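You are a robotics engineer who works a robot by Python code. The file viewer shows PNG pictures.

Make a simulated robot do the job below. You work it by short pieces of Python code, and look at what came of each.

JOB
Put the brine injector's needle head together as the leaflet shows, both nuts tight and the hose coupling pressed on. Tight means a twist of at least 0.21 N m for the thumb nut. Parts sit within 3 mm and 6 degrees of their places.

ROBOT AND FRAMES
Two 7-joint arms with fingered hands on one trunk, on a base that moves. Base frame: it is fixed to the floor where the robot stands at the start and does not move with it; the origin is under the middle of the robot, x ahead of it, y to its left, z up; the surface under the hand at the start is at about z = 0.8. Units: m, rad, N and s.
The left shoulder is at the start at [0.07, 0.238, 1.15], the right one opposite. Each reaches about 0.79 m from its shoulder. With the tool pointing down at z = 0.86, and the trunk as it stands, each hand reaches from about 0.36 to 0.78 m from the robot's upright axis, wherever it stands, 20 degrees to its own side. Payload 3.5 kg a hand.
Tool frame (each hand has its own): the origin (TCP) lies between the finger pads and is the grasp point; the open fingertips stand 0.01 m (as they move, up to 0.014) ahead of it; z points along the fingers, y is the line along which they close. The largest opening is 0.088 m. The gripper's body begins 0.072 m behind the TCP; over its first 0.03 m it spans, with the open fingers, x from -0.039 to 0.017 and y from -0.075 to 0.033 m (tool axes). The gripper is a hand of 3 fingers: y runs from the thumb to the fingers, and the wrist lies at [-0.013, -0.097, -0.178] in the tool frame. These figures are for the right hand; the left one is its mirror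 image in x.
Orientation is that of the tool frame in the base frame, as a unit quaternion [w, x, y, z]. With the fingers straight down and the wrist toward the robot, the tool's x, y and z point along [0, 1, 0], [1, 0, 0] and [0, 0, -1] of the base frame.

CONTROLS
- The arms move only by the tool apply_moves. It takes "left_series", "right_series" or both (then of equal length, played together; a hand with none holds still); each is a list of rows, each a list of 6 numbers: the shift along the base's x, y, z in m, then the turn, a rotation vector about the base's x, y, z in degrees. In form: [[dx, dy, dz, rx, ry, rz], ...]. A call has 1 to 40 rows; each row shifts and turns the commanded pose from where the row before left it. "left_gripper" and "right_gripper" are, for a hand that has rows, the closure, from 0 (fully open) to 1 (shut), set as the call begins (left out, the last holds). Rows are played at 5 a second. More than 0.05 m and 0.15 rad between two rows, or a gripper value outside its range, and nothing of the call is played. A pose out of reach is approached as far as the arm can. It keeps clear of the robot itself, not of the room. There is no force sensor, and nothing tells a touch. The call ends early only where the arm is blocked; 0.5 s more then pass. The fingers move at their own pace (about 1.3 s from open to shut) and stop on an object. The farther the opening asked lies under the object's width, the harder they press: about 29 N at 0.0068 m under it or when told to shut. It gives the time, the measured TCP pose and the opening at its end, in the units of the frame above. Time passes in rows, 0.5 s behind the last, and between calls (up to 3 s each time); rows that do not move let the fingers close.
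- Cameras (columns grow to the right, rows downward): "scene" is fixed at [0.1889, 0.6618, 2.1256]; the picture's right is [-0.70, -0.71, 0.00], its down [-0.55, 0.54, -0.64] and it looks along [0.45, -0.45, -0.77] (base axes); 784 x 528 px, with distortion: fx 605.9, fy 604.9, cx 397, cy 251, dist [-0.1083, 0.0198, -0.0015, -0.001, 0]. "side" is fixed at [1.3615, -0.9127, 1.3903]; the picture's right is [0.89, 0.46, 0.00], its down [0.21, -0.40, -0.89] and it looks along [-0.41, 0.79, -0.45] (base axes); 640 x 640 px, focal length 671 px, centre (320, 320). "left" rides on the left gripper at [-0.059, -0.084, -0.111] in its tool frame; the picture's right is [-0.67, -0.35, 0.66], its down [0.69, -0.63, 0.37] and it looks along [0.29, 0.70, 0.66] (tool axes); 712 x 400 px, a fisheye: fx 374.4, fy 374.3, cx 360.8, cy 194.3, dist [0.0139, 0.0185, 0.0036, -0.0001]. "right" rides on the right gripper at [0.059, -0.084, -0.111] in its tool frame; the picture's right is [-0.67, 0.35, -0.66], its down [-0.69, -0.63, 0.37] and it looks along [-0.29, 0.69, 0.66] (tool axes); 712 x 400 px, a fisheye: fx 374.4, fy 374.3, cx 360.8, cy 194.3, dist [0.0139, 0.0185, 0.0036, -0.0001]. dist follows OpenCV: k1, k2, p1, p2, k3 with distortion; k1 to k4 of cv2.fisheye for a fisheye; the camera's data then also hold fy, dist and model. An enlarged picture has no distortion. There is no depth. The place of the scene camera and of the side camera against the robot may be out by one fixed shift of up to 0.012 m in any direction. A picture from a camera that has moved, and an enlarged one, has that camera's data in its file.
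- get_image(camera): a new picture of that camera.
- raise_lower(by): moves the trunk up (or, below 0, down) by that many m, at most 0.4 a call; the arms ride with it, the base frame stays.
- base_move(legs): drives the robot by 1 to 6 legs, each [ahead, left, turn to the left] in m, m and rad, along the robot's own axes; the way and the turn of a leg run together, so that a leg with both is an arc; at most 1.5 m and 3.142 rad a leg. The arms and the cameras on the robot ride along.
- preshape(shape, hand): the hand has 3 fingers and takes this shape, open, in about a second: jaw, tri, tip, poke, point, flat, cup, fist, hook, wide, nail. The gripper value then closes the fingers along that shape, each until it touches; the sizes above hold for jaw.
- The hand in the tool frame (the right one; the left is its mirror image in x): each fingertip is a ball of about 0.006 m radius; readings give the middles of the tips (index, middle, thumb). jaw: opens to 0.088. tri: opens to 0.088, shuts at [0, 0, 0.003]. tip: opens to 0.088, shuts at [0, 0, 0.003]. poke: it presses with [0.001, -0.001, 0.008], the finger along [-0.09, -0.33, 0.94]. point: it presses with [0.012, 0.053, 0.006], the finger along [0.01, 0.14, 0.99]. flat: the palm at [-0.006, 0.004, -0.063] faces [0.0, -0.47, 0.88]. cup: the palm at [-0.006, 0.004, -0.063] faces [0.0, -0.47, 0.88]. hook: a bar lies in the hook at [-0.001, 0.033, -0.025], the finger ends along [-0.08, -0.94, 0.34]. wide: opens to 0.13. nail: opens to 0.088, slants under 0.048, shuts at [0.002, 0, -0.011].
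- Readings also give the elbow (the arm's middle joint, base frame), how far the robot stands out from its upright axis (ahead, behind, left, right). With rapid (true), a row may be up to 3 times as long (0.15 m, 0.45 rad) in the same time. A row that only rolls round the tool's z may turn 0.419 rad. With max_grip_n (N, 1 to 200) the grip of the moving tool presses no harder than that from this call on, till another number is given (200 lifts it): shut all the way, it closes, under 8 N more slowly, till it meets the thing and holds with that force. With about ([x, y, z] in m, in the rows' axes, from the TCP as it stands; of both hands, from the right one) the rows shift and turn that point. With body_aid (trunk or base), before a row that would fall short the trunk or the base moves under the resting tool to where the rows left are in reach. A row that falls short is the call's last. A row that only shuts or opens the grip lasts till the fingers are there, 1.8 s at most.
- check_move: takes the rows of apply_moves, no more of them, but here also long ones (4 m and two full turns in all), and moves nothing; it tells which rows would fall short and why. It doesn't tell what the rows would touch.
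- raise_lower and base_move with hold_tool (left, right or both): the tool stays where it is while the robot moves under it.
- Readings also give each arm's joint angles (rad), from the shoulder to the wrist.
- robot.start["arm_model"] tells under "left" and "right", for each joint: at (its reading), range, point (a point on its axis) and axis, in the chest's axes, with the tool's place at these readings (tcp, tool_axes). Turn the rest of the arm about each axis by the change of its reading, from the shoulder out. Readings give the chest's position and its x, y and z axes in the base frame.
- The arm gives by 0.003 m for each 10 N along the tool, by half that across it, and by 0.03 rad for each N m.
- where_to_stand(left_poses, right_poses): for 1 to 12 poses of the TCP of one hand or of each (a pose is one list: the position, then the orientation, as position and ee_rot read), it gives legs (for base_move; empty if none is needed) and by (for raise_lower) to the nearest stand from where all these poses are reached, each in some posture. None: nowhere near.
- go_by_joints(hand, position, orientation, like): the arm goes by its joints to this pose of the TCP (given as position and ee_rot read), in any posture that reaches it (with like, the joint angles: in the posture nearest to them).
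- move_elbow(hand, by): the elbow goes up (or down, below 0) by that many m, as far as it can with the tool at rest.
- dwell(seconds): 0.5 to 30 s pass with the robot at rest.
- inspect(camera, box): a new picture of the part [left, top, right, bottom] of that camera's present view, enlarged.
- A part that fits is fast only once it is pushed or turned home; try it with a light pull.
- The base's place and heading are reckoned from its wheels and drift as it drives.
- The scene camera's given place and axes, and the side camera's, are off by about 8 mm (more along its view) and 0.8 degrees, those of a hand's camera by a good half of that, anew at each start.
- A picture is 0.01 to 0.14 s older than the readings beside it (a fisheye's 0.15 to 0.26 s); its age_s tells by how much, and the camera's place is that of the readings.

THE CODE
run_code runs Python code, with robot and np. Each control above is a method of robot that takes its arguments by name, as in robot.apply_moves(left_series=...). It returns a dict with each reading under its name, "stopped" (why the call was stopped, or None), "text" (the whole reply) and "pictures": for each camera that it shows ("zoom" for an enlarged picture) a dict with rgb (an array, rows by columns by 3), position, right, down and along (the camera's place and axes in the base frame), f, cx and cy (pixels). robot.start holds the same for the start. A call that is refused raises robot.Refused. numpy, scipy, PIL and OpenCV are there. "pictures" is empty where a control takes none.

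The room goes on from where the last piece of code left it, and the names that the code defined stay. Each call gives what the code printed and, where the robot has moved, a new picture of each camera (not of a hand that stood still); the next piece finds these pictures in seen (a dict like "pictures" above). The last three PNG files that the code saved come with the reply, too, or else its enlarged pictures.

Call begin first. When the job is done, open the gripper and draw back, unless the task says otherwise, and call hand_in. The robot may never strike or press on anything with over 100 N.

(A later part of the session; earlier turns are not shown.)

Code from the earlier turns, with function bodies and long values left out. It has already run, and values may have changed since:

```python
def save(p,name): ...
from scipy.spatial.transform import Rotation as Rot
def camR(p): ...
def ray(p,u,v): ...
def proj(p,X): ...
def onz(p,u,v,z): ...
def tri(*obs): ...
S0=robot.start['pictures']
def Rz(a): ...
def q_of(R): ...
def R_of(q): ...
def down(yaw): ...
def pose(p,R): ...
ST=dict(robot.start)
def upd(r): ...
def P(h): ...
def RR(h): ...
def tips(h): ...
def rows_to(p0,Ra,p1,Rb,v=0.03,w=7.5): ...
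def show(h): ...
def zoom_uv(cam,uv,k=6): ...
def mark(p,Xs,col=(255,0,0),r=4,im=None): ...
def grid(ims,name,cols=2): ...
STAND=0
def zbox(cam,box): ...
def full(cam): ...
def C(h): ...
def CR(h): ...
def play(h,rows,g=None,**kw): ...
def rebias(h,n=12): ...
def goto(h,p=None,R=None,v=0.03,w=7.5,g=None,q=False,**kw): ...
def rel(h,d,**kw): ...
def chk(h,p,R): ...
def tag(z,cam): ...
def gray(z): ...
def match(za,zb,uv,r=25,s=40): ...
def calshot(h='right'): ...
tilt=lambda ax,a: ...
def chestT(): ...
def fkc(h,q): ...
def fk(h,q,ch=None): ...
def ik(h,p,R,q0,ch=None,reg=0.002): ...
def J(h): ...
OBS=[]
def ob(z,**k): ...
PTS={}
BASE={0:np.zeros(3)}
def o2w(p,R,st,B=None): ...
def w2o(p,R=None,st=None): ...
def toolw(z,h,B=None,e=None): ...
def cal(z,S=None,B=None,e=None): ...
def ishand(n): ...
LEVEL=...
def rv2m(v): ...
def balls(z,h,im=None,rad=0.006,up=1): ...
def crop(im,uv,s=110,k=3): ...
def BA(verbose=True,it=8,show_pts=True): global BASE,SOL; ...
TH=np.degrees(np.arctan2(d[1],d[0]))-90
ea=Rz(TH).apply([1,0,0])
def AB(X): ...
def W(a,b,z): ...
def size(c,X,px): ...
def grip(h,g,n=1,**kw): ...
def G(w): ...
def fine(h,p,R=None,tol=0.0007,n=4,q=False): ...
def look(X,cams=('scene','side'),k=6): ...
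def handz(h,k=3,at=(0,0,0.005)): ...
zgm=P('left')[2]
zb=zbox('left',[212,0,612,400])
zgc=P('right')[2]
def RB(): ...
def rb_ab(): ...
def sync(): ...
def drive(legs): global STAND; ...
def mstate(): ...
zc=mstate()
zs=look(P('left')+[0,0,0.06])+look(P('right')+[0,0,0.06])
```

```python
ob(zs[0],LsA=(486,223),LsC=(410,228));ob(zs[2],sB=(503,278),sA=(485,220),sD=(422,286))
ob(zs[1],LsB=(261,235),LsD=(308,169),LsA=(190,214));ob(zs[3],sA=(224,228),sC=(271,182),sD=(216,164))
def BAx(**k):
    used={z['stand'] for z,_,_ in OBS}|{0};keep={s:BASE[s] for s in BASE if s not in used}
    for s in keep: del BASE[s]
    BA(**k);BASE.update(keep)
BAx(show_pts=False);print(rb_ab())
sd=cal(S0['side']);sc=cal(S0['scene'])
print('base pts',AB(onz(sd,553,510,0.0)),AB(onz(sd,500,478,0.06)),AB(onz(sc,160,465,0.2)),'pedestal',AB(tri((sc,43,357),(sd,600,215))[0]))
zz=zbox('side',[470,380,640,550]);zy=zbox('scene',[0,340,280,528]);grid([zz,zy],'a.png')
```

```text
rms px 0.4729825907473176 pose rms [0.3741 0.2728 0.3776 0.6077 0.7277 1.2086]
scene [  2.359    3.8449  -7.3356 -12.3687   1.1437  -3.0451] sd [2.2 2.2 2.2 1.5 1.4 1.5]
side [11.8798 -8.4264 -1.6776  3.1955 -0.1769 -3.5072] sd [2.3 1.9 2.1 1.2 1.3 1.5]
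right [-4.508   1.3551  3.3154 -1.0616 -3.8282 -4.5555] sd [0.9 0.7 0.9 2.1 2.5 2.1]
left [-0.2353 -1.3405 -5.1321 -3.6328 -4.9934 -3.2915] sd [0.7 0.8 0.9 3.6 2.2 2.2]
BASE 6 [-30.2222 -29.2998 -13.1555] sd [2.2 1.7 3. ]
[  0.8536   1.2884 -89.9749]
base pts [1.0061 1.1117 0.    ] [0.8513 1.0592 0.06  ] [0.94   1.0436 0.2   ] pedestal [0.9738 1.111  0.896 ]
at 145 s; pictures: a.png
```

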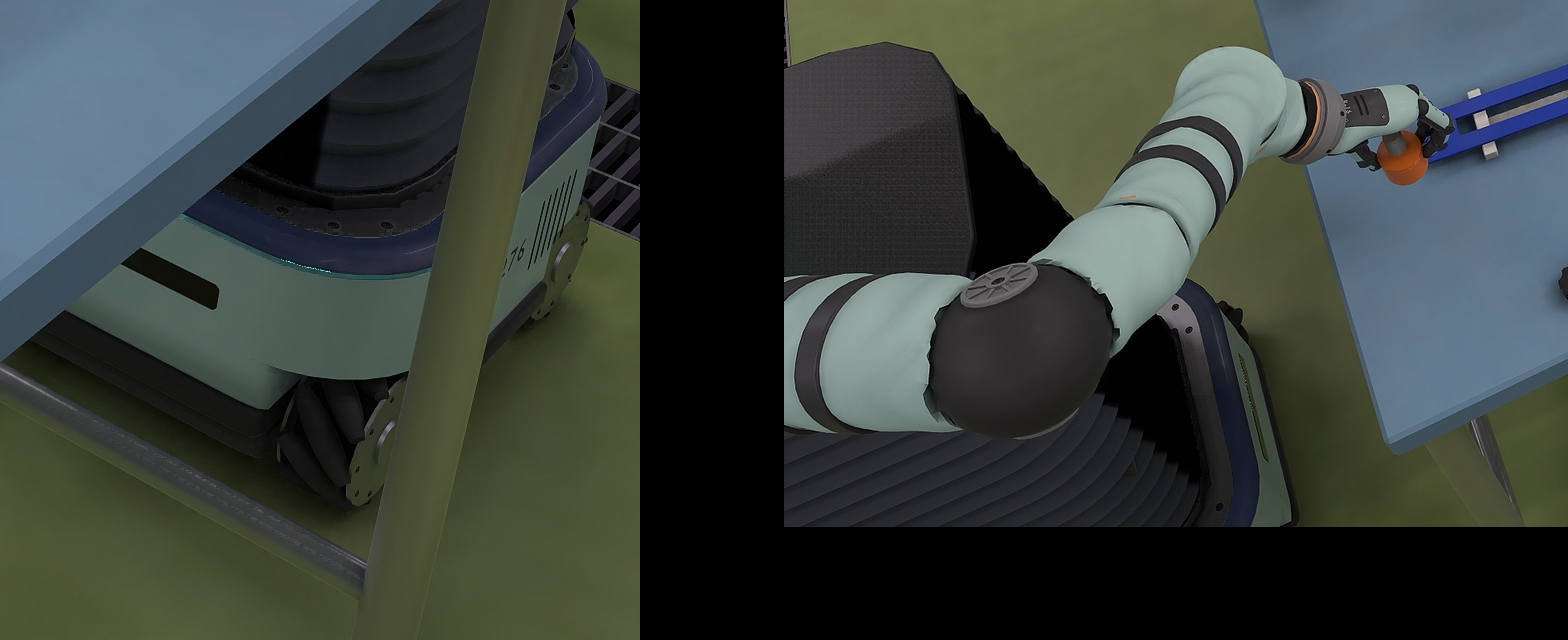

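```python
drive([[0.09,0,0]])
def T(a,b,z,yaw=None):
    return w2o(W(a,b,z)) if yaw is None else w2o(W(a,b,z),down(yaw+TH))
def Pab(h): return AB(o2w(P(h),None,STAND)[0])
p,R=T(1.12,0.62,0.86,-170);print(chk('left',p,R))
goto('left',p,R,v=0.02,w=4);show('left');mstate()
rel('left',[0,0,zgm+0.008-P('left')[2]],v=0.008);mstate()
grip('left',1.0,1,max_grip_n=18)
for i in range(8):
    upd(robot.dwell(seconds=2));zc=mstate()
grid(look(o2w(P('left'),None,STAND)[0],k=4),'a.png')
```

```text
robot [ 1.2114  0.9068 -1.871 ] ab [  0.8562   1.1958 -90.2041] out [0.605, 0.263, 0.489, 0.467] w 0.0354 0.0271 t 146.8 | 
every row is in reach
left fingertips at the last pose, as now bent (base frame): [[1.27, 0.288, 0.856], [1.267, 0.272, 0.856], [1.324, 0.276, 0.857]]
left at [1.298  0.2785 0.8586] err mm [ 2.6 -0.6 -1.4] deg [0.01 0.16 0.1 ] w 0.0351
left p [1.298  0.2785 0.8586] z [-0.0028  0.0002 -1.    ] yaw 173.1 w 0.0351 j [1.0, 0.908, -0.695, 1.131, 2.22, -1.545, -0.735] t 151.2
creep [-1. -4.] [19. -7.] 0.0351 [[-5.1, 25.9, 3.0], [9.6, 26.5, 4.0], [0.7, -29.5, 1.7]] 0.0272
left at [1.2969 0.2769 0.8303] err mm [ 1.5 -2.2 -1.9] deg [0.09 0.08 0.19] w 0.0351
creep [ 1. -1.] [ 19. -10.] 0.0351 [[-5.1, 25.9, 3.0], [9.6, 26.5, 4.0], [0.7, -29.5, 1.7]] 0.0276
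left g 1.0 w 0.0363 [[-0.006, 0.026, 0.0026], [0.0096, 0.0265, 0.004], [0.0008, -0.0292, 0.0019]]
creep [ 1. -4.] [17. -2.] 0.0397 [[-6.0, 26.6, 3.4], [9.3, 26.7, 2.9], [0.1, -30.1, 3.1]] 0.0276
creep [ 5. -1.] [17. -6.] 0.0398 [[-6.0, 26.6, 3.4], [9.3, 26.7, 2.9], [0.1, -30.1, 3.1]] 0.0276
creep [ 5. -1.] [17. -6.] 0.0398 [[-6.0, 26.6, 3.4], [9.3, 26.7, 2.9], [0.1, -30.1, 3.1]] 0.0276
creep [ 5. -1.] [17. -6.] 0.0398 [[-6.0, 26.6, 3.4], [9.3, 26.7, 2.9], [0.1, -30.1, 3.1]] 0.0277
creep [ 5. -1.] [17. -6.] 0.0398 [[-6.0, 26.6, 3.4], [9.3, 26.7, 2.9], [0.1, -30.1, 3.1]] 0.0277
creep [ 5. -1.] [17. -6.] 0.0398 [[-6.0, 26.6, 3.4], [9.3, 26.7, 2.9], [0.1, -30.1, 3.1]] 0.0275
creep [ 5. -1.] [17. -6.] 0.0398 [[-6.0, 26.6, 3.4], [9.3, 26.7, 2.9], [0.1, -30.1, 3.1]] 0.0275
creep [ 5. -1.] [17. -6.] 0.0398 [[-6.0, 26.6, 3.4], [9.3, 26.7, 2.9], [0.1, -30.1, 3.1]] 0.0272
at 169 s; pictures: scene, right, left, side, a.png
```

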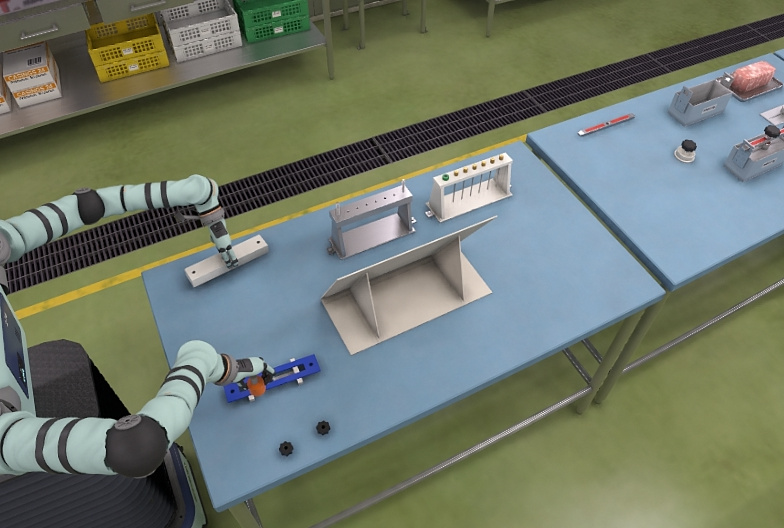

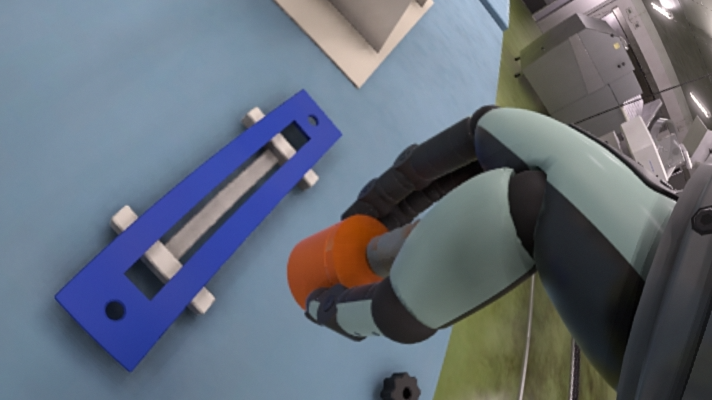

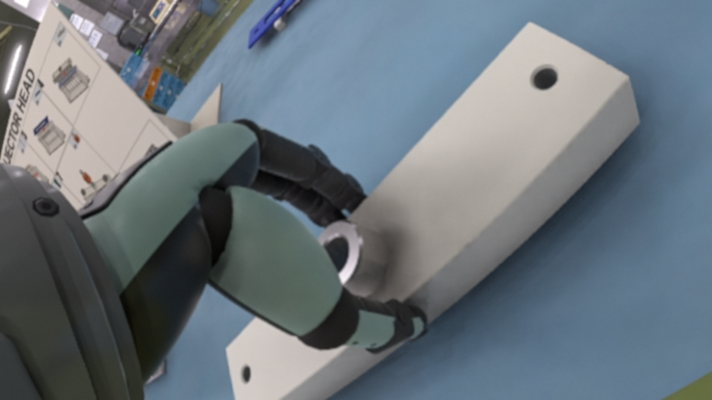

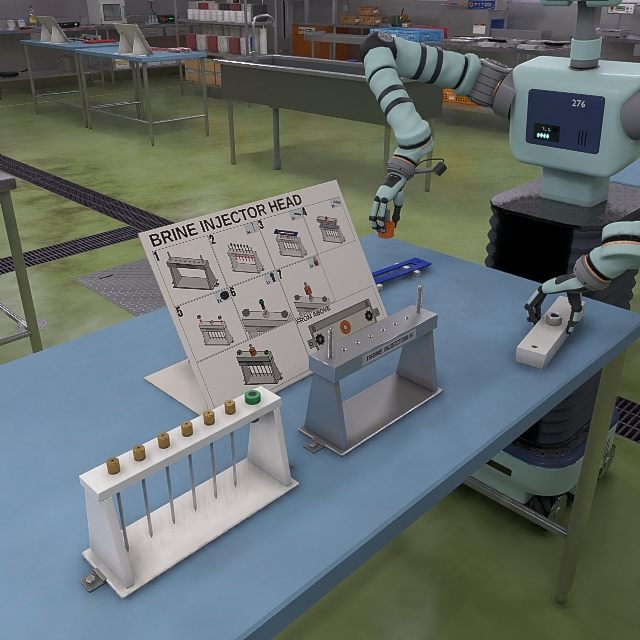

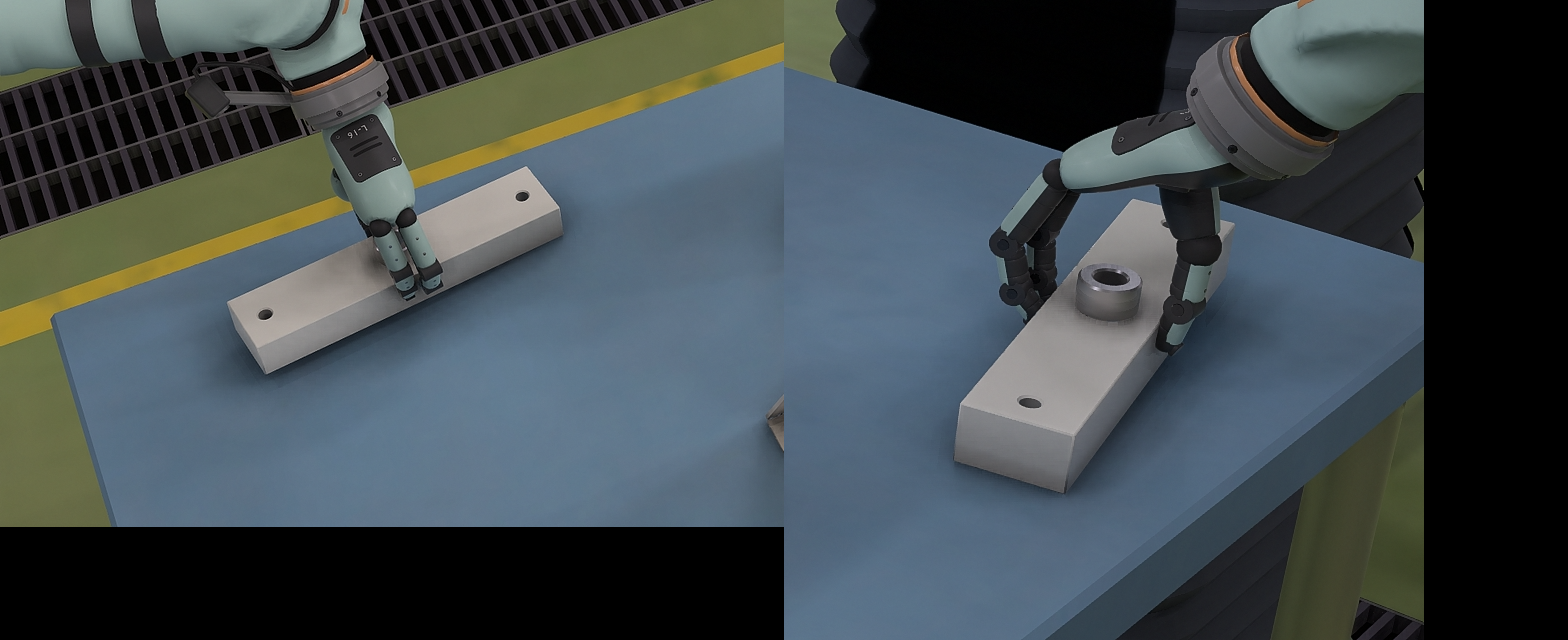

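```python
rel('left',[0,0,zgm-0.0005-P('left')[2]],v=0.003)
grip('left',G(0.068),3)
rel('left',[0,0,0.10],v=0.02)
p,R=T(1.28,0.74,1.0,-110);print(chk('left',p,R));goto('left',p,R)
p,R=T(1.0,0.68,0.89,-60);print(chk('right',p,R));goto('right',p,R,v=0.02,w=4)
rel('right',[0,0,zgc+0.01-P('right')[2]],v=0.012)
rel('right',[0,0,zgc-P('right')[2]],v=0.003)
grip('right',G(0.065),3)
rel('right',[0,0,0.09],v=0.015)
p,R=T(0.62,0.70,0.92,-95);print(chk('right',p,R));goto('right',p,R)
upd(robot.dwell(seconds=0.5))
zr1=zbox('right',[100,0,500,400]);zs=look(o2w(P('right'),None,STAND)[0]+[0,0,0.06])
grid([zr1]+zs,'a.png',3)
```

```text
left at [1.297  0.2791 0.8243] err mm [1.6 0.  0.5] deg [-0.08  0.09  0.1 ] w 0.0401
left g 0.22727272727272718 w 0.0706 [[-0.0047, 0.0402, 0.0033], [0.0087, 0.0397, 0.0035], [-0.0003, -0.0415, 0.0025]]
left at [1.2964 0.2794 0.9214] err mm [ 1.   0.3 -2.4] deg [0.01 0.16 0.1 ] w 0.0706
every row is in reach
left fingertips at the last pose, as now bent (base frame): [[1.456, 0.317, 0.994], [1.467, 0.308, 0.995], [1.509, 0.378, 0.995]]
left at [1.4858 0.3467 0.9978] err mm [ 2.4 -0.3 -2.2] deg [-0.29  0.22  0.16] w 0.0706
every row is in reach
right fingertips at the last pose, as now bent (base frame): [[1.206, 0.357, 0.887], [1.193, 0.352, 0.887], [1.192, 0.396, 0.888]]
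right at [1.1983 0.3722 0.8897] err mm [ 0.2  0.7 -0.3] deg [ 0.13 -0.1  -0.26] w 0.0274
right at [1.1987 0.3718 0.8346] err mm [0.6 0.3 1.1] deg [ 0.13 -0.1  -0.26] w 0.0273
right at [1.1966 0.3733 0.8224] err mm [-1.5  1.8  0.3] deg [ 0.13 -0.1  -0.26] w 0.0273
right g 0.26136363636363624 w 0.0645 [[0.0051, 0.0377, 0.0031], [-0.0087, 0.0386, 0.004], [-0.0005, -0.0397, 0.0025]]
right at [1.1975 0.3734 0.9131] err mm [-0.6  1.9  1. ] deg [ 0.03 -0.23  0.09] w 0.0645
every row is in reach
right fingertips at the last pose, as now bent (base frame): [[0.83, 0.466, 0.918], [0.817, 0.472, 0.918], [0.854, 0.54, 0.918]]
right at [0.8399 0.5033 0.9201] err mm [-0.7  1.6  0.1] deg [-0.25 -0.07  0.21] w 0.0645
at 189 s; pictures: scene, right, left, side
```

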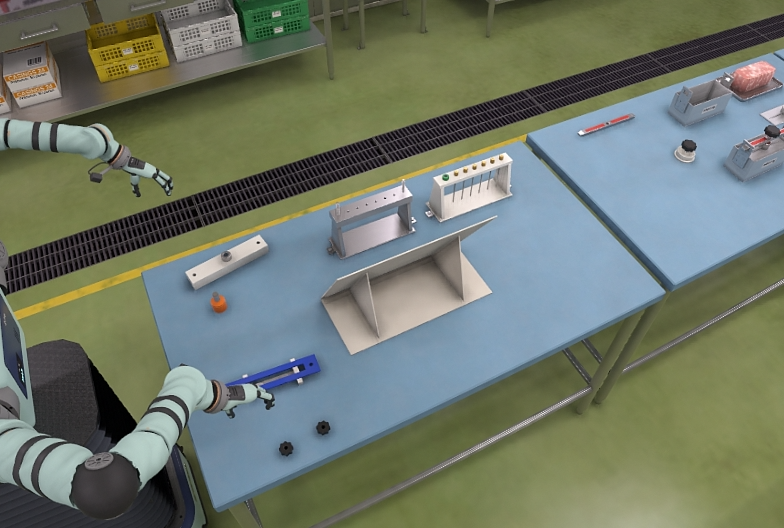

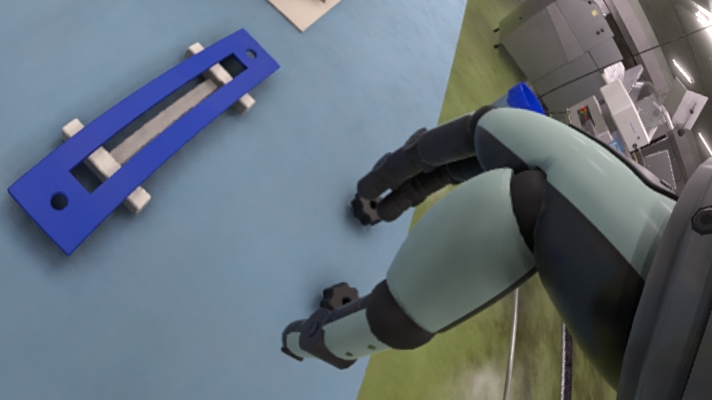

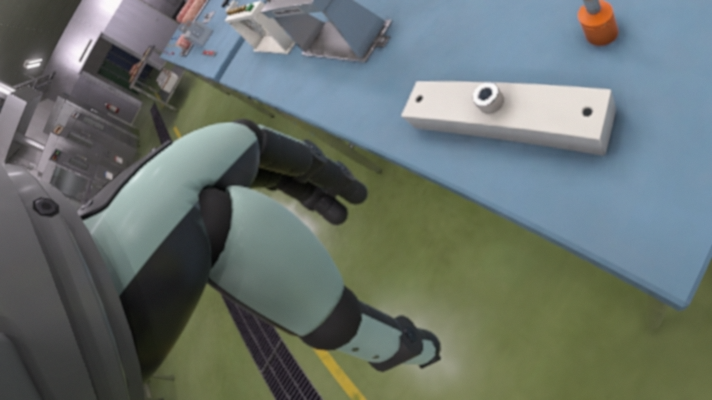

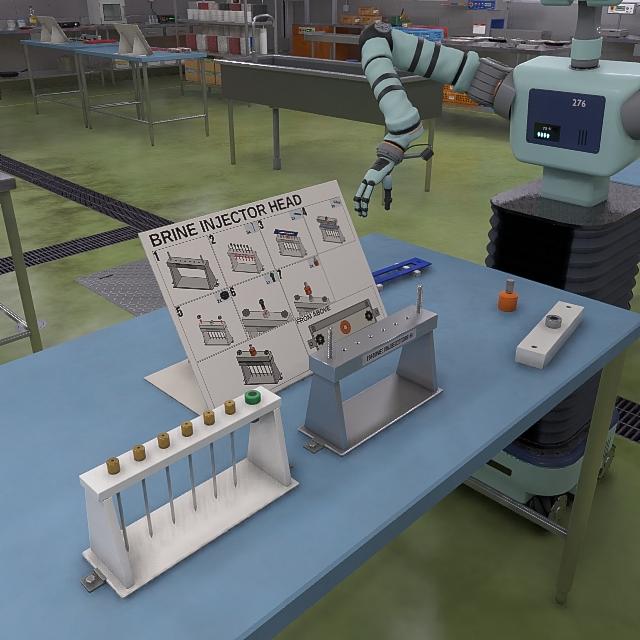

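```python
zr2=zbox('right',[0,0,330,330])
grid([zr1,zr2],'a.png');grid(zs,'b.png')
```

```text
at 189 s; pictures: a.png, b.png
```

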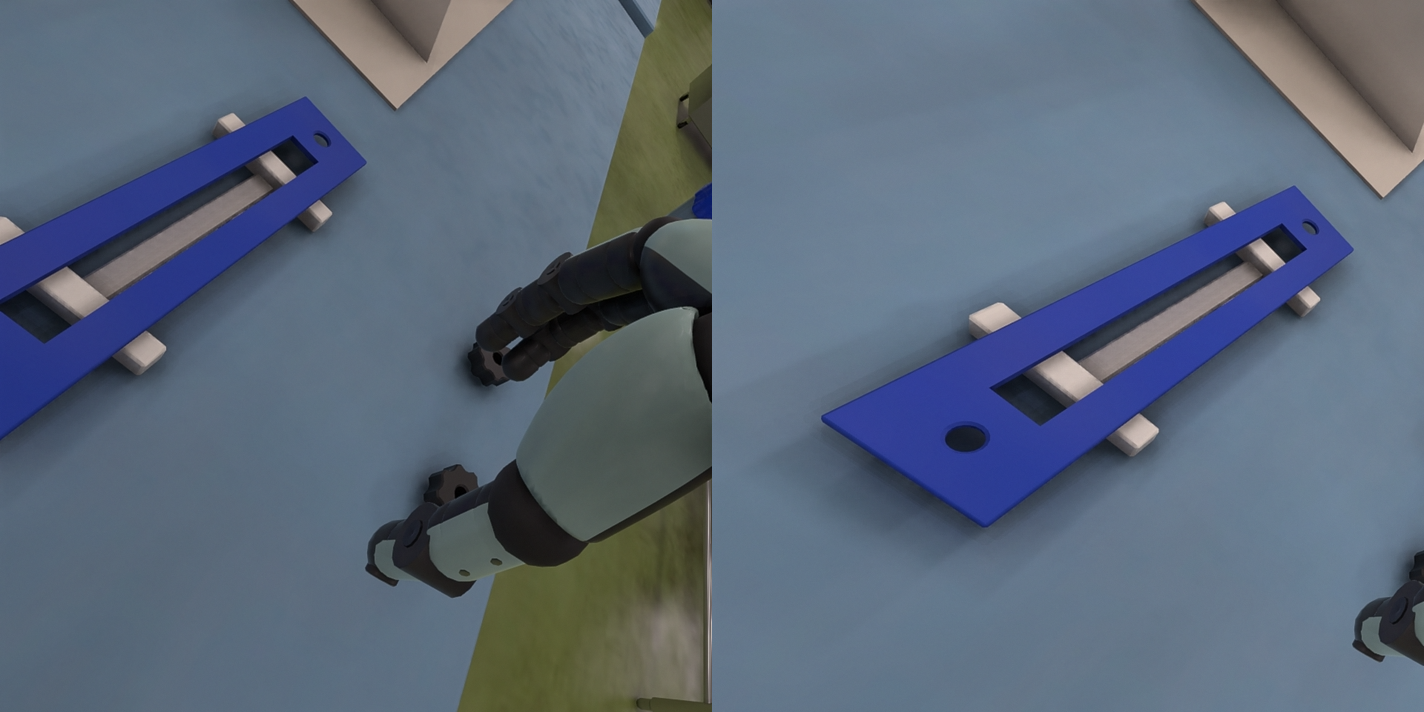

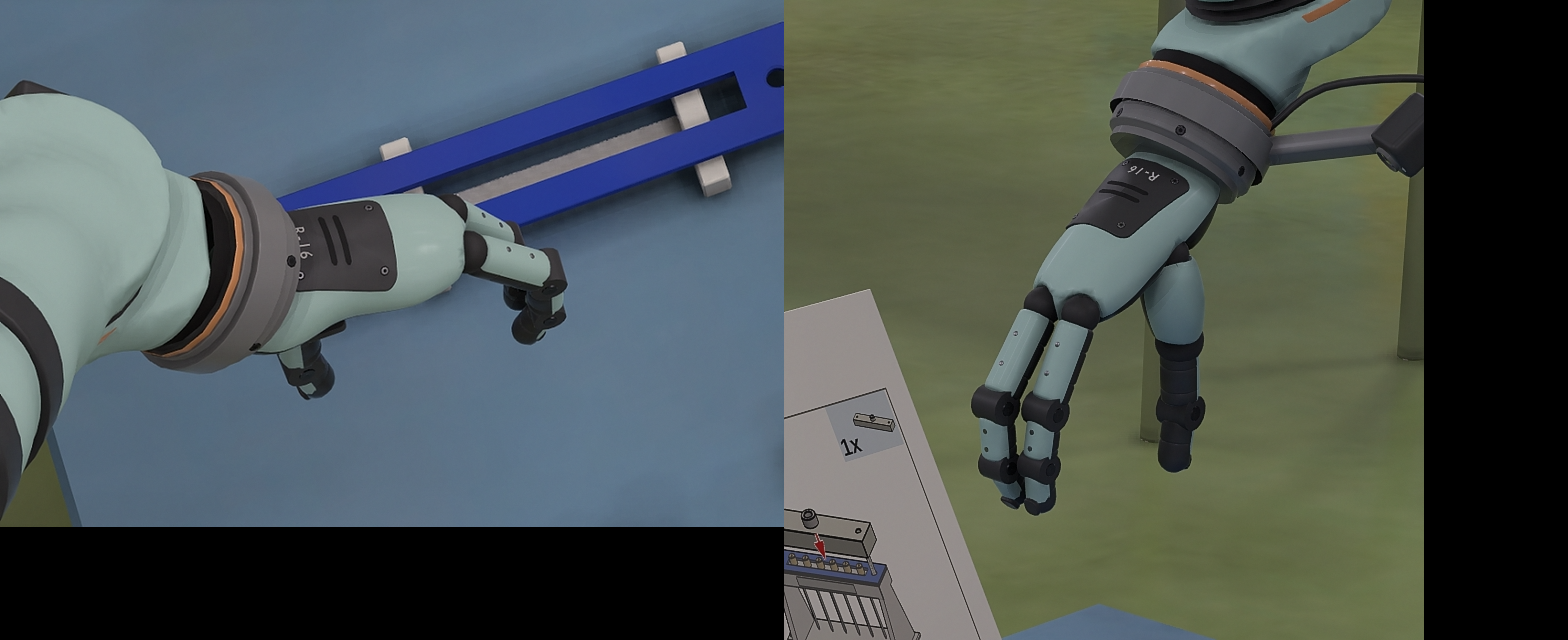

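```python
ob(zr1,gR=(322,139),lL=(397,108),n2=(460,492));ob(zr2,gL=(255,436),gR=(599,227),lL=(671,197))
ob(zs[0],sA=(369,207),sB=(384,270),sD=(301,276));ob(zs[1],sA=(337,225),sC=(390,181))
BAx(verbose=False)
def Pw(h): return o2w(P(h),None,STAND)[0]
def over(h,Xw,z,yaw,w,hov=0.03,xoff=-0.0015,high=0.09):
    Rw=down(yaw+TH);pw=np.r_[Xw[:2],z]-Rw.apply([xoff,0,0]);p,R=w2o(pw,Rw)
    t=chk(h,p,R)
    assert t.startswith('every'),t
    goto(h,p+[0,0,high],R,g=G(w),q=True);goto(h,p+[0,0,hov],v=0.015,q=True);fine(h,p+[0,0,hov],R,tol=0.001)
    return p,R
def circle(X,r,n=24): return [np.array(X)+[r*np.cos(t),r*np.sin(t),0] for t in np.linspace(0,2*np.pi,n)]
pg,Rg=over('right',PTS['n2'],0.8165,-85,0.055)
zh=handz('right',2);grid([mark(cal(zh),circle(PTS['n2'],0.017)+[PTS['n2']],r=2,im=balls(zh,'right'))],'a.png',1)
```

```text
rms px 0.4858564325654016 pose rms [0.3643 0.2655 0.3568 0.8214 0.6956 1.1913]
BASE 6 [-30.0862 -29.3823 -13.4564] sd [2.2 1.7 3. ]
BASE 7 [-33.1955 -22.9913  -8.3308] sd [2.  1.9 3.4]
fine right [-0.3  0.2  0.1] iters 3
at 195 s; pictures: scene, right, side, a.png
```

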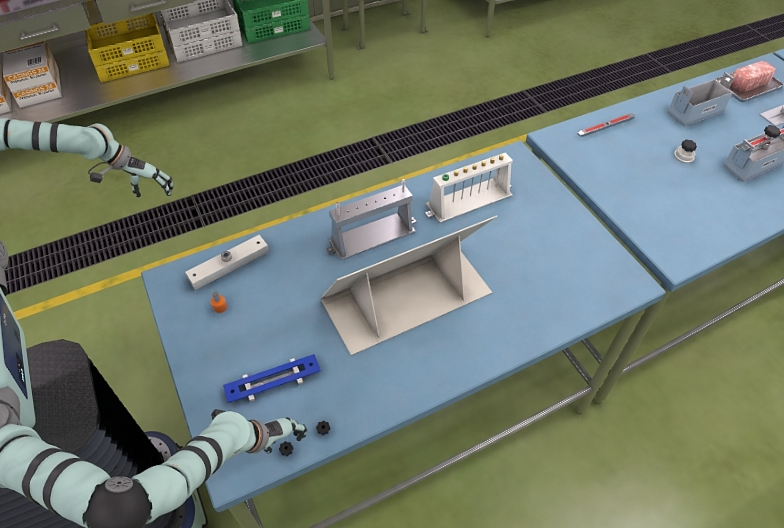

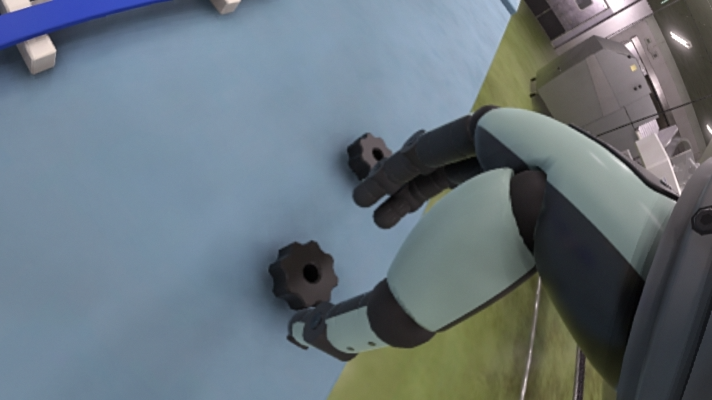

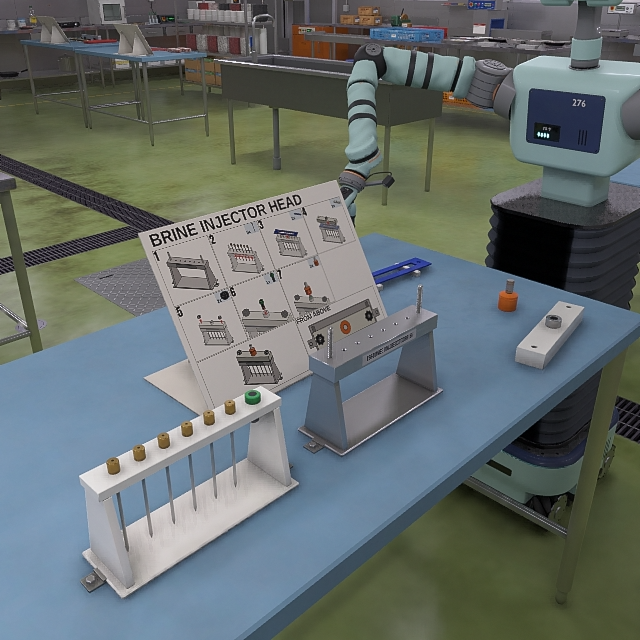

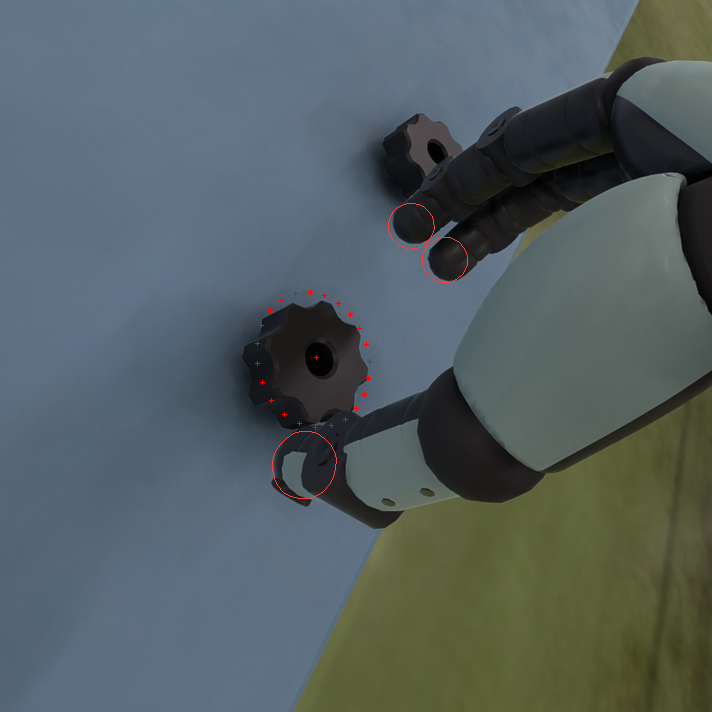

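```python
ob(zh,n2=(321,359),n1b=(436,151))
def pick(h,p,R,F,hov=0.03,lift=0.03):
    rel(h,[0,0,-hov],v=0.008,q=True);fine(h,p,R,tol=0.001,n=3)
    grip(h,1.0,3,max_grip_n=F);z=P(h)[2]
    rel(h,[0,0,lift],v=0.008,q=True);print('held w',ST[h+'_width']);return z
def place(h,a,b,z,yaw,w,high=0.08):
    p,R=T(a,b,z,yaw);t=chk(h,p+[0,0,high],R);assert t.startswith('every'),t
    goto(h,p+[0,0,high],R,v=0.025,w=5,q=True);goto(h,p+[0,0,0.01],v=0.015,q=True)
    rel(h,[0,0,z-P(h)[2]],v=0.003);grip(h,G(w),2);rel(h,[0,0,high],v=0.015,q=True)
z=pick('right',pg,Rg,10,lift=0.07);zh1=handz('right')
assert ST['right_width']>0.018
place('right',1.0,0.59,z,-60,0.052)
pg,Rg=over('right',PTS['n1b'],0.8165,-85,0.055)
zh=handz('right',2);grid([zh1,mark(cal(zh),circle(PTS['n1b'],0.017)+[PTS['n1b']],r=2,im=balls(zh,'right'))],'a.png')
```

```text
fine right [-0.1  0.2  0.5] iters 1
right g 1.0 w 0.0247 [[0.0042, 0.0163, 0.0022], [-0.0103, 0.0173, 0.0037], [-0.0001, -0.021, 0.0025]]
held w 0.0246
right at [1.1709 0.2809 0.8171] err mm [0.2 1.2 0. ] deg [-0.06 -0.47 -0.1 ] w 0.0233
right g 0.40909090909090906 w 0.0517 [[0.0048, 0.0314, 0.0035], [-0.0106, 0.0313, 0.0031], [-0.0005, -0.033, 0.0025]]
fine right [-0.4 -0.1  0.1] iters 2
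at 219 s; pictures: scene, right, side, a.png
```

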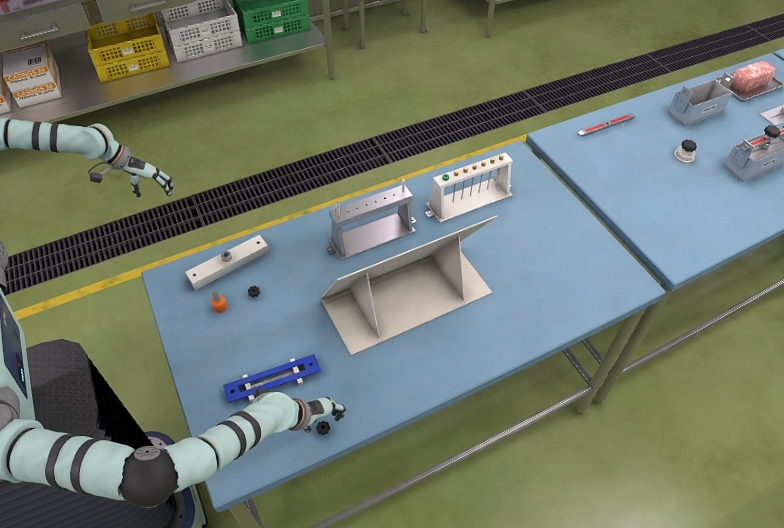

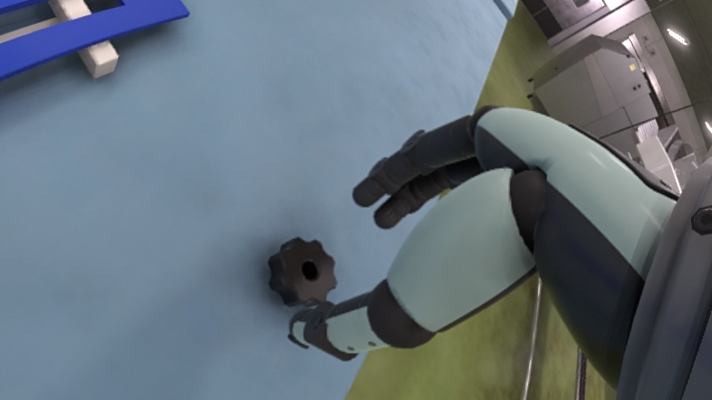

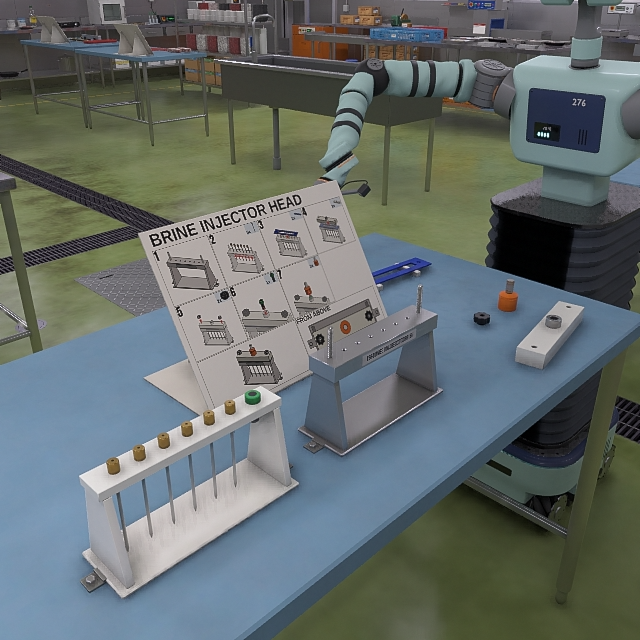

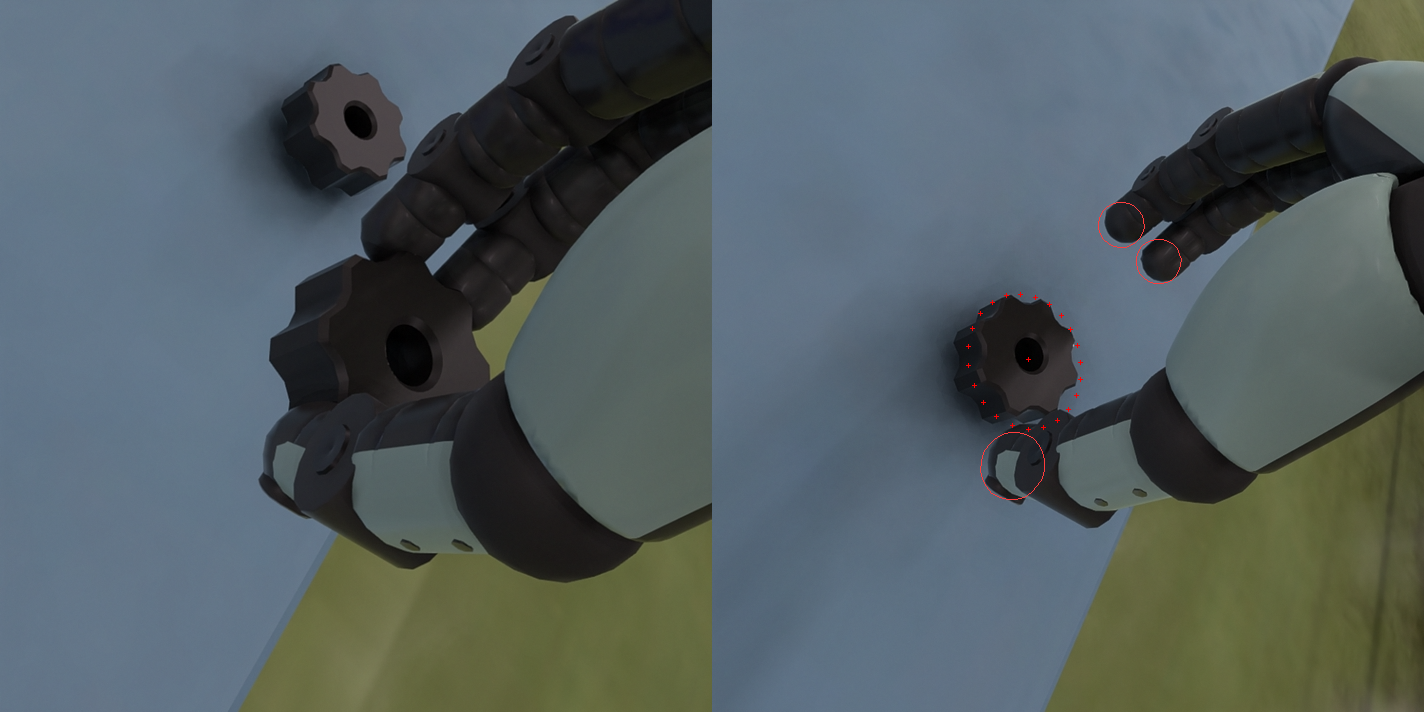

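```python
ob(zh,n1b=(318,354))
z=pick('right',pg,Rg,10,lift=0.07)
assert ST['right_width']>0.018
goto('right',*T(0.93,0.60,0.89,-65),v=0.025,w=5)
print(chk('right',*T(1.0,0.515,0.8165,-55)))
place('right',1.0,0.515,z,-55,0.052)
goto('right',*T(0.9,0.68,0.97,-70));show('right')
```

```text
fine right [ 0.7 -1.1 -0.1] iters 2
right g 1.0 w 0.0218 [[0.005, 0.017, 0.0039], [-0.0091, 0.0157, 0.0039], [0.0002, -0.021, 0.0035]]
held w 0.0224
right at [1.1083 0.3111 0.8908] err mm [1.5 1.1 0.8] deg [ 0.23  0.02 -0.27] w 0.0232
right hand would fall short: row 1 (row 1: joint 7 at its end (1 is at the shoulder); short by 0.061 m and 0.07 rad; the last pose is in reach with the trunk moved by -0.2 m; with body_aid the robot looks for a place from which the rows are in reach)
right fingertips at the last pose, as now bent (base frame): [[1.158, 0.194, 0.813], [1.145, 0.19, 0.813], [1.142, 0.228, 0.813]]
Traceback (most recent call last):
  File "code34", line 7, in <module>
    place('right',1.0,0.515,z,-55,0.052)
    ~~~~~^^^^^^^^^^^^^^^^^^^^^^^^^^^^^^^
  File "code33", line 8, in place
    p,R=T(a,b,z,yaw);t=chk(h,p+[0,0,high],R);assert t.startswith('every'),t
                                                    ~~~~~~~~~~~~^^^^^^^^^
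AssertionError: right hand would fall short: row 1 (row 1: joint 7 at its end (1 is at the shoulder); short by 0.045 m and 0.07 rad; the last pose is in reach with the trunk moved by -0.1 m; with body_aid the robot looks for a place from which the rows are in reach)
right fingertips at the last pose, as now bent (base frame): [[1.158, 0.194, 0.894], [1.145, 0.19, 0.894], [1.142, 0.228, 0.894]]
at 230 s; pictures: scene, right, side
```

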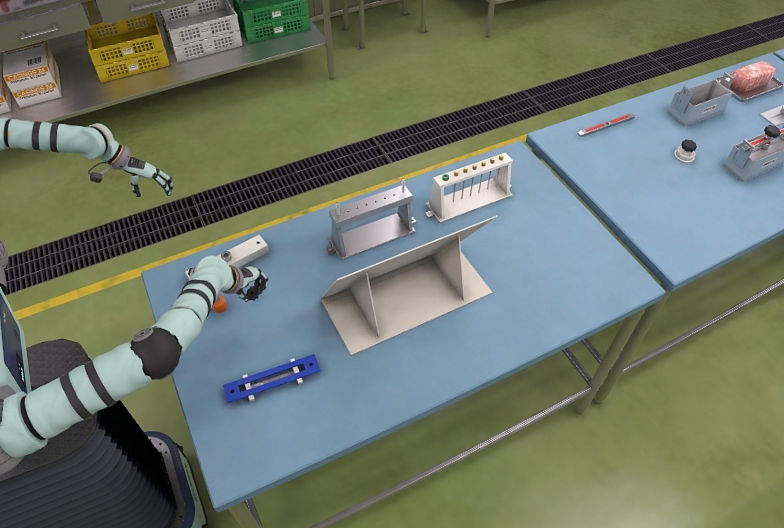

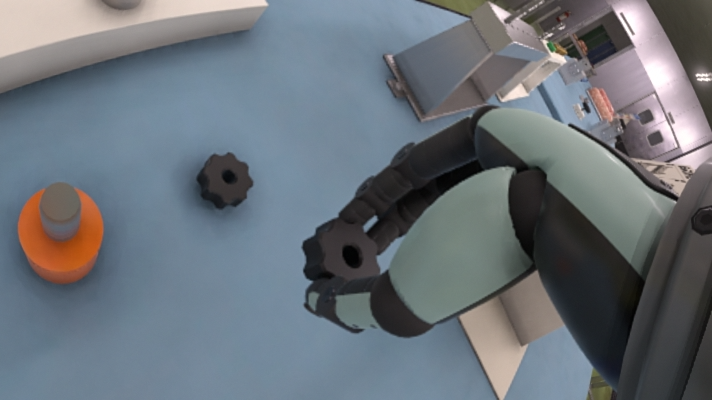

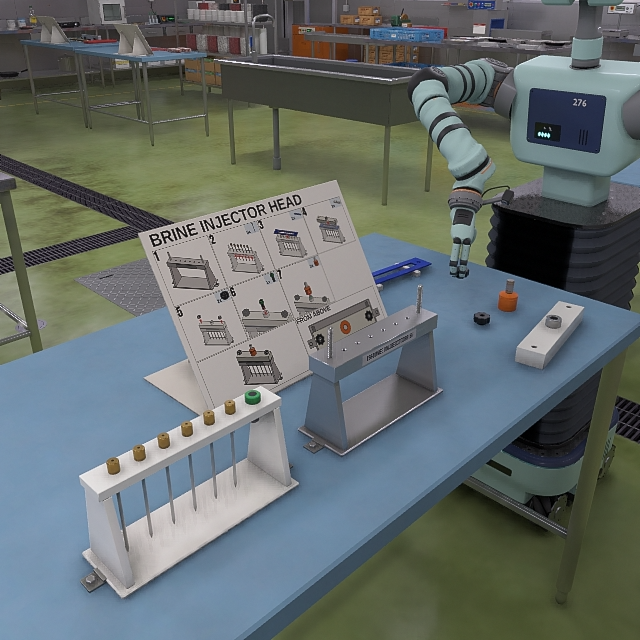

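```python
place('right',0.925,0.575,z,-62,0.052)
goto('right',*T(0.8,0.70,1.0,-80));show('right')
zs=look(W(1.03,0.62,0.82),k=4);grid(zs,'a.png')
# reach study for the far side
def chest_at(a,b,head,dz=0,pitch=0.142):
    A=(Rz(head+TH)*Rot.from_rotvec([0,pitch,0])).as_matrix();return W(a,b,1.149+dz)+Rz(head+TH).apply([0.014,0,0]),A
print(ST['chest position'],ST['chest axes'])
```

```text
right at [1.0949 0.2868 0.8166] err mm [ 0.3 -0.8 -0.2] deg [ 0.02 -0.23 -0.51] w 0.0232
right g 0.40909090909090906 w 0.0543 [[0.0049, 0.0322, 0.0038], [-0.01, 0.032, 0.0038], [-0.0001, -0.0329, 0.003]]
right at [1.0106 0.4449 0.9982] err mm [-1.8  0.8 -1.8] deg [ 0.11 -0.12 -0.18] w 0.0541
right p [1.0106 0.4449 0.9982] z [ 0.0021  0.0019 -1.    ] yaw -97.5 w 0.0541 j [2.107, 0.885, -1.866, 2.005, -2.285, 1.127, -1.85] t 238.4
[1.2074, 0.8941, 1.1503] [[-0.2921, -0.9461, -0.1401], [0.9555, -0.2949, -0.0009], [-0.0405, -0.1342, 0.9901]]
at 238 s; pictures: scene, right, side, a.png
```

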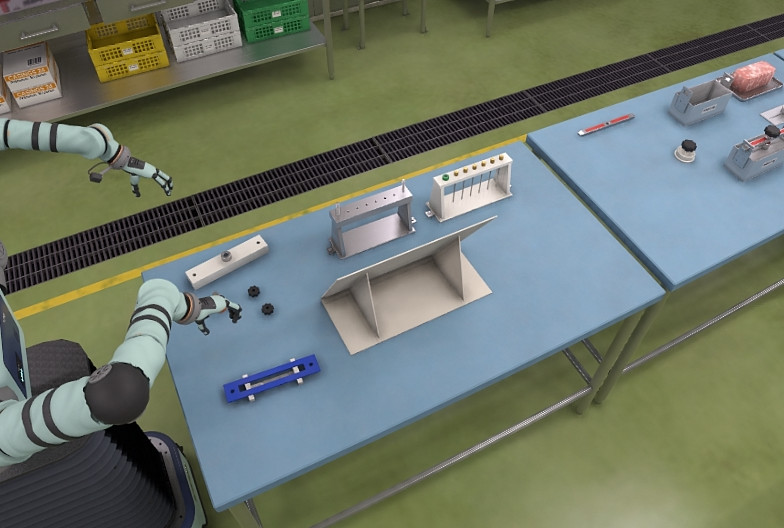

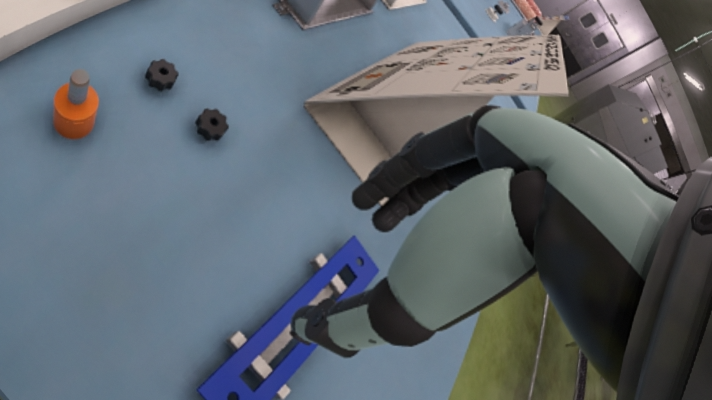

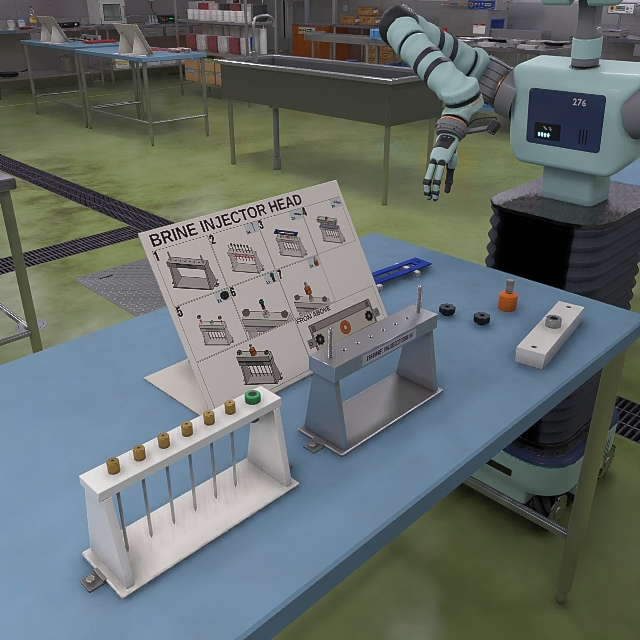

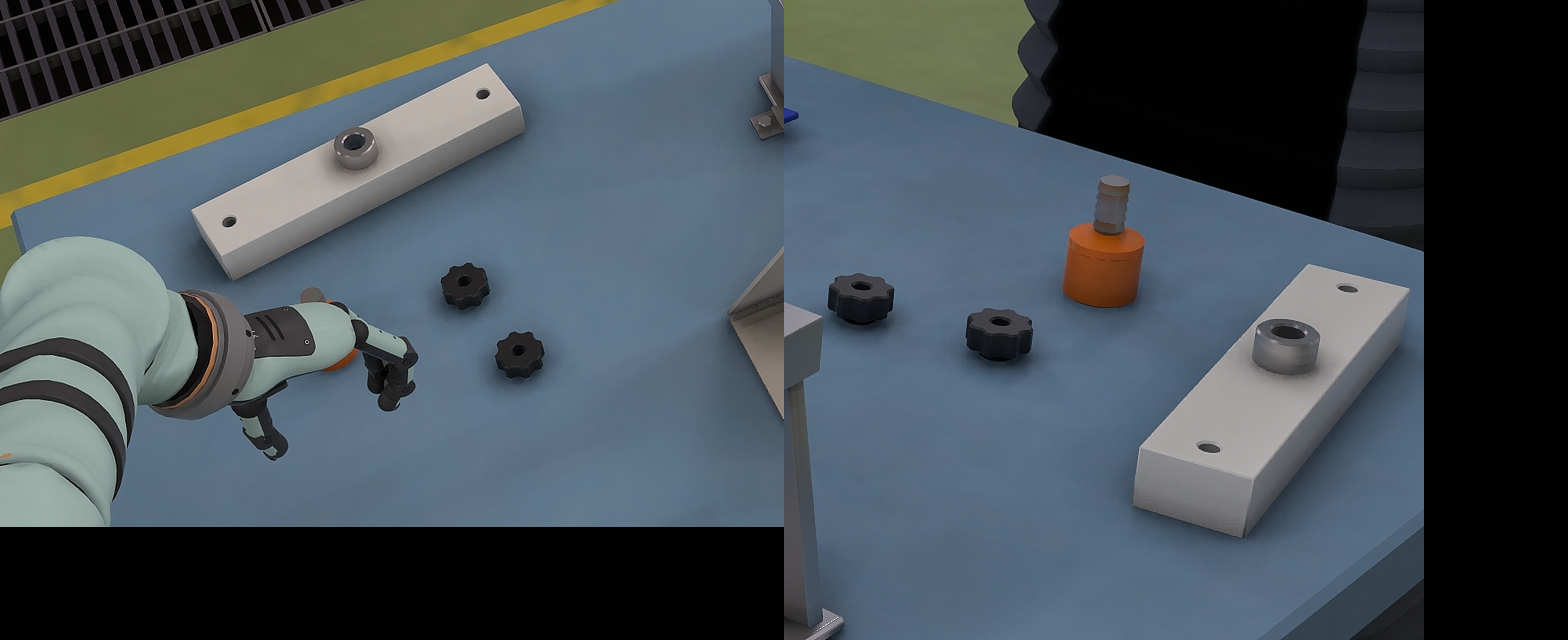

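```python
ob(zs[0],m2L=(229,221),m2R=(482,93),m2C=(354,141),nA=(464,281),nB=(519,350),c2T=(311,295))
ob(zs[1],m2L=(564,288),m2R=(424,447),m2C=(505,330),nA=(216,321),nB=(77,286),c2T=(330,181))
LEVEL[2]+=['m2L','m2R'];LEVEL[-1]+=['nA','nB'];LEVEL+=[['cT','c2T'],['mC','m2C']]
BAx(verbose=False)
for n in('m2L','m2R','m2C','nA','nB','c2T','gL','gR','tL','tR','h0','k5'): print(n,AB(PTS[n]))
def rob(p,R=None):
    x,y,t=RB();Q=Rot.from_rotvec([0,0,t]);pp=Q.apply(p)+[x,y,0];return pp if R is None else (pp,Q*R)
def chkpath(h,poses):
    rows=[];p0,Ra=C(h),CR(h)
    for p,R in poses: rows.append([float(x) for x in np.r_[np.array(p)-p0,(R*Ra.inv()).as_rotvec(degrees=True)]]);p0,Ra=np.array(p),R
    return robot.check_move(**{h+'_series':rows})['text']
show('left')
park=[rob([0.30,0.48,0.90],tilt('y',15)*down(0)),rob([0.15,0.45,0.65],tilt('y',35)*down(0)),rob([0.08,0.40,0.46],tilt('y',35)*down(0))]
print(chkpath('left',park))
```

```text
rms px 0.4971426530979472 pose rms [0.3444 0.2846 0.3474 0.7777 0.6216 1.1466]
  out scene 0 lR [478.  93.] [-0.0002 -2.5876]
  out right 7 n2 [460. 492.] [1.2297 2.1775]
BASE 6 [-30.1933 -28.9497 -13.2169] sd [2.1 1.6 2.9]
BASE 7 [-31.8467 -23.5624 -11.2318] sd [1.9 1.8 3. ]
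m2L [1.1057 0.7145 0.8317]
m2R [1.1378 0.5215 0.8318]
m2C [1.1219 0.6183 0.8481]
nA [0.9938 0.5864 0.8194]
nB [0.9231 0.572  0.8193]
c2T [0.9929 0.6824 0.8634]
gL [0.7335 0.7286 0.8176]
gR [0.7186 0.5338 0.8176]
tL [1.0411 0.3101 0.9814]
tR [1.0411 0.1147 0.9816]
h0 [1.0415 0.2825 0.9369]
k5 [ 1.0402 -0.2114  0.9441]
left p [1.486  0.3462 0.9983] z [-0.0038 -0.0051 -1.    ] yaw -127.0 w 0.0706 j [0.475, 1.953, -0.527, 1.916, 2.131, -0.731, 0.08] t 238.4
every row is in reach
left fingertips at the last pose, as now bent (base frame): [[1.557, 0.684, 0.432], [1.571, 0.679, 0.433], [1.582, 0.745, 0.479]]
at 238 s; pictures: scene, side
```

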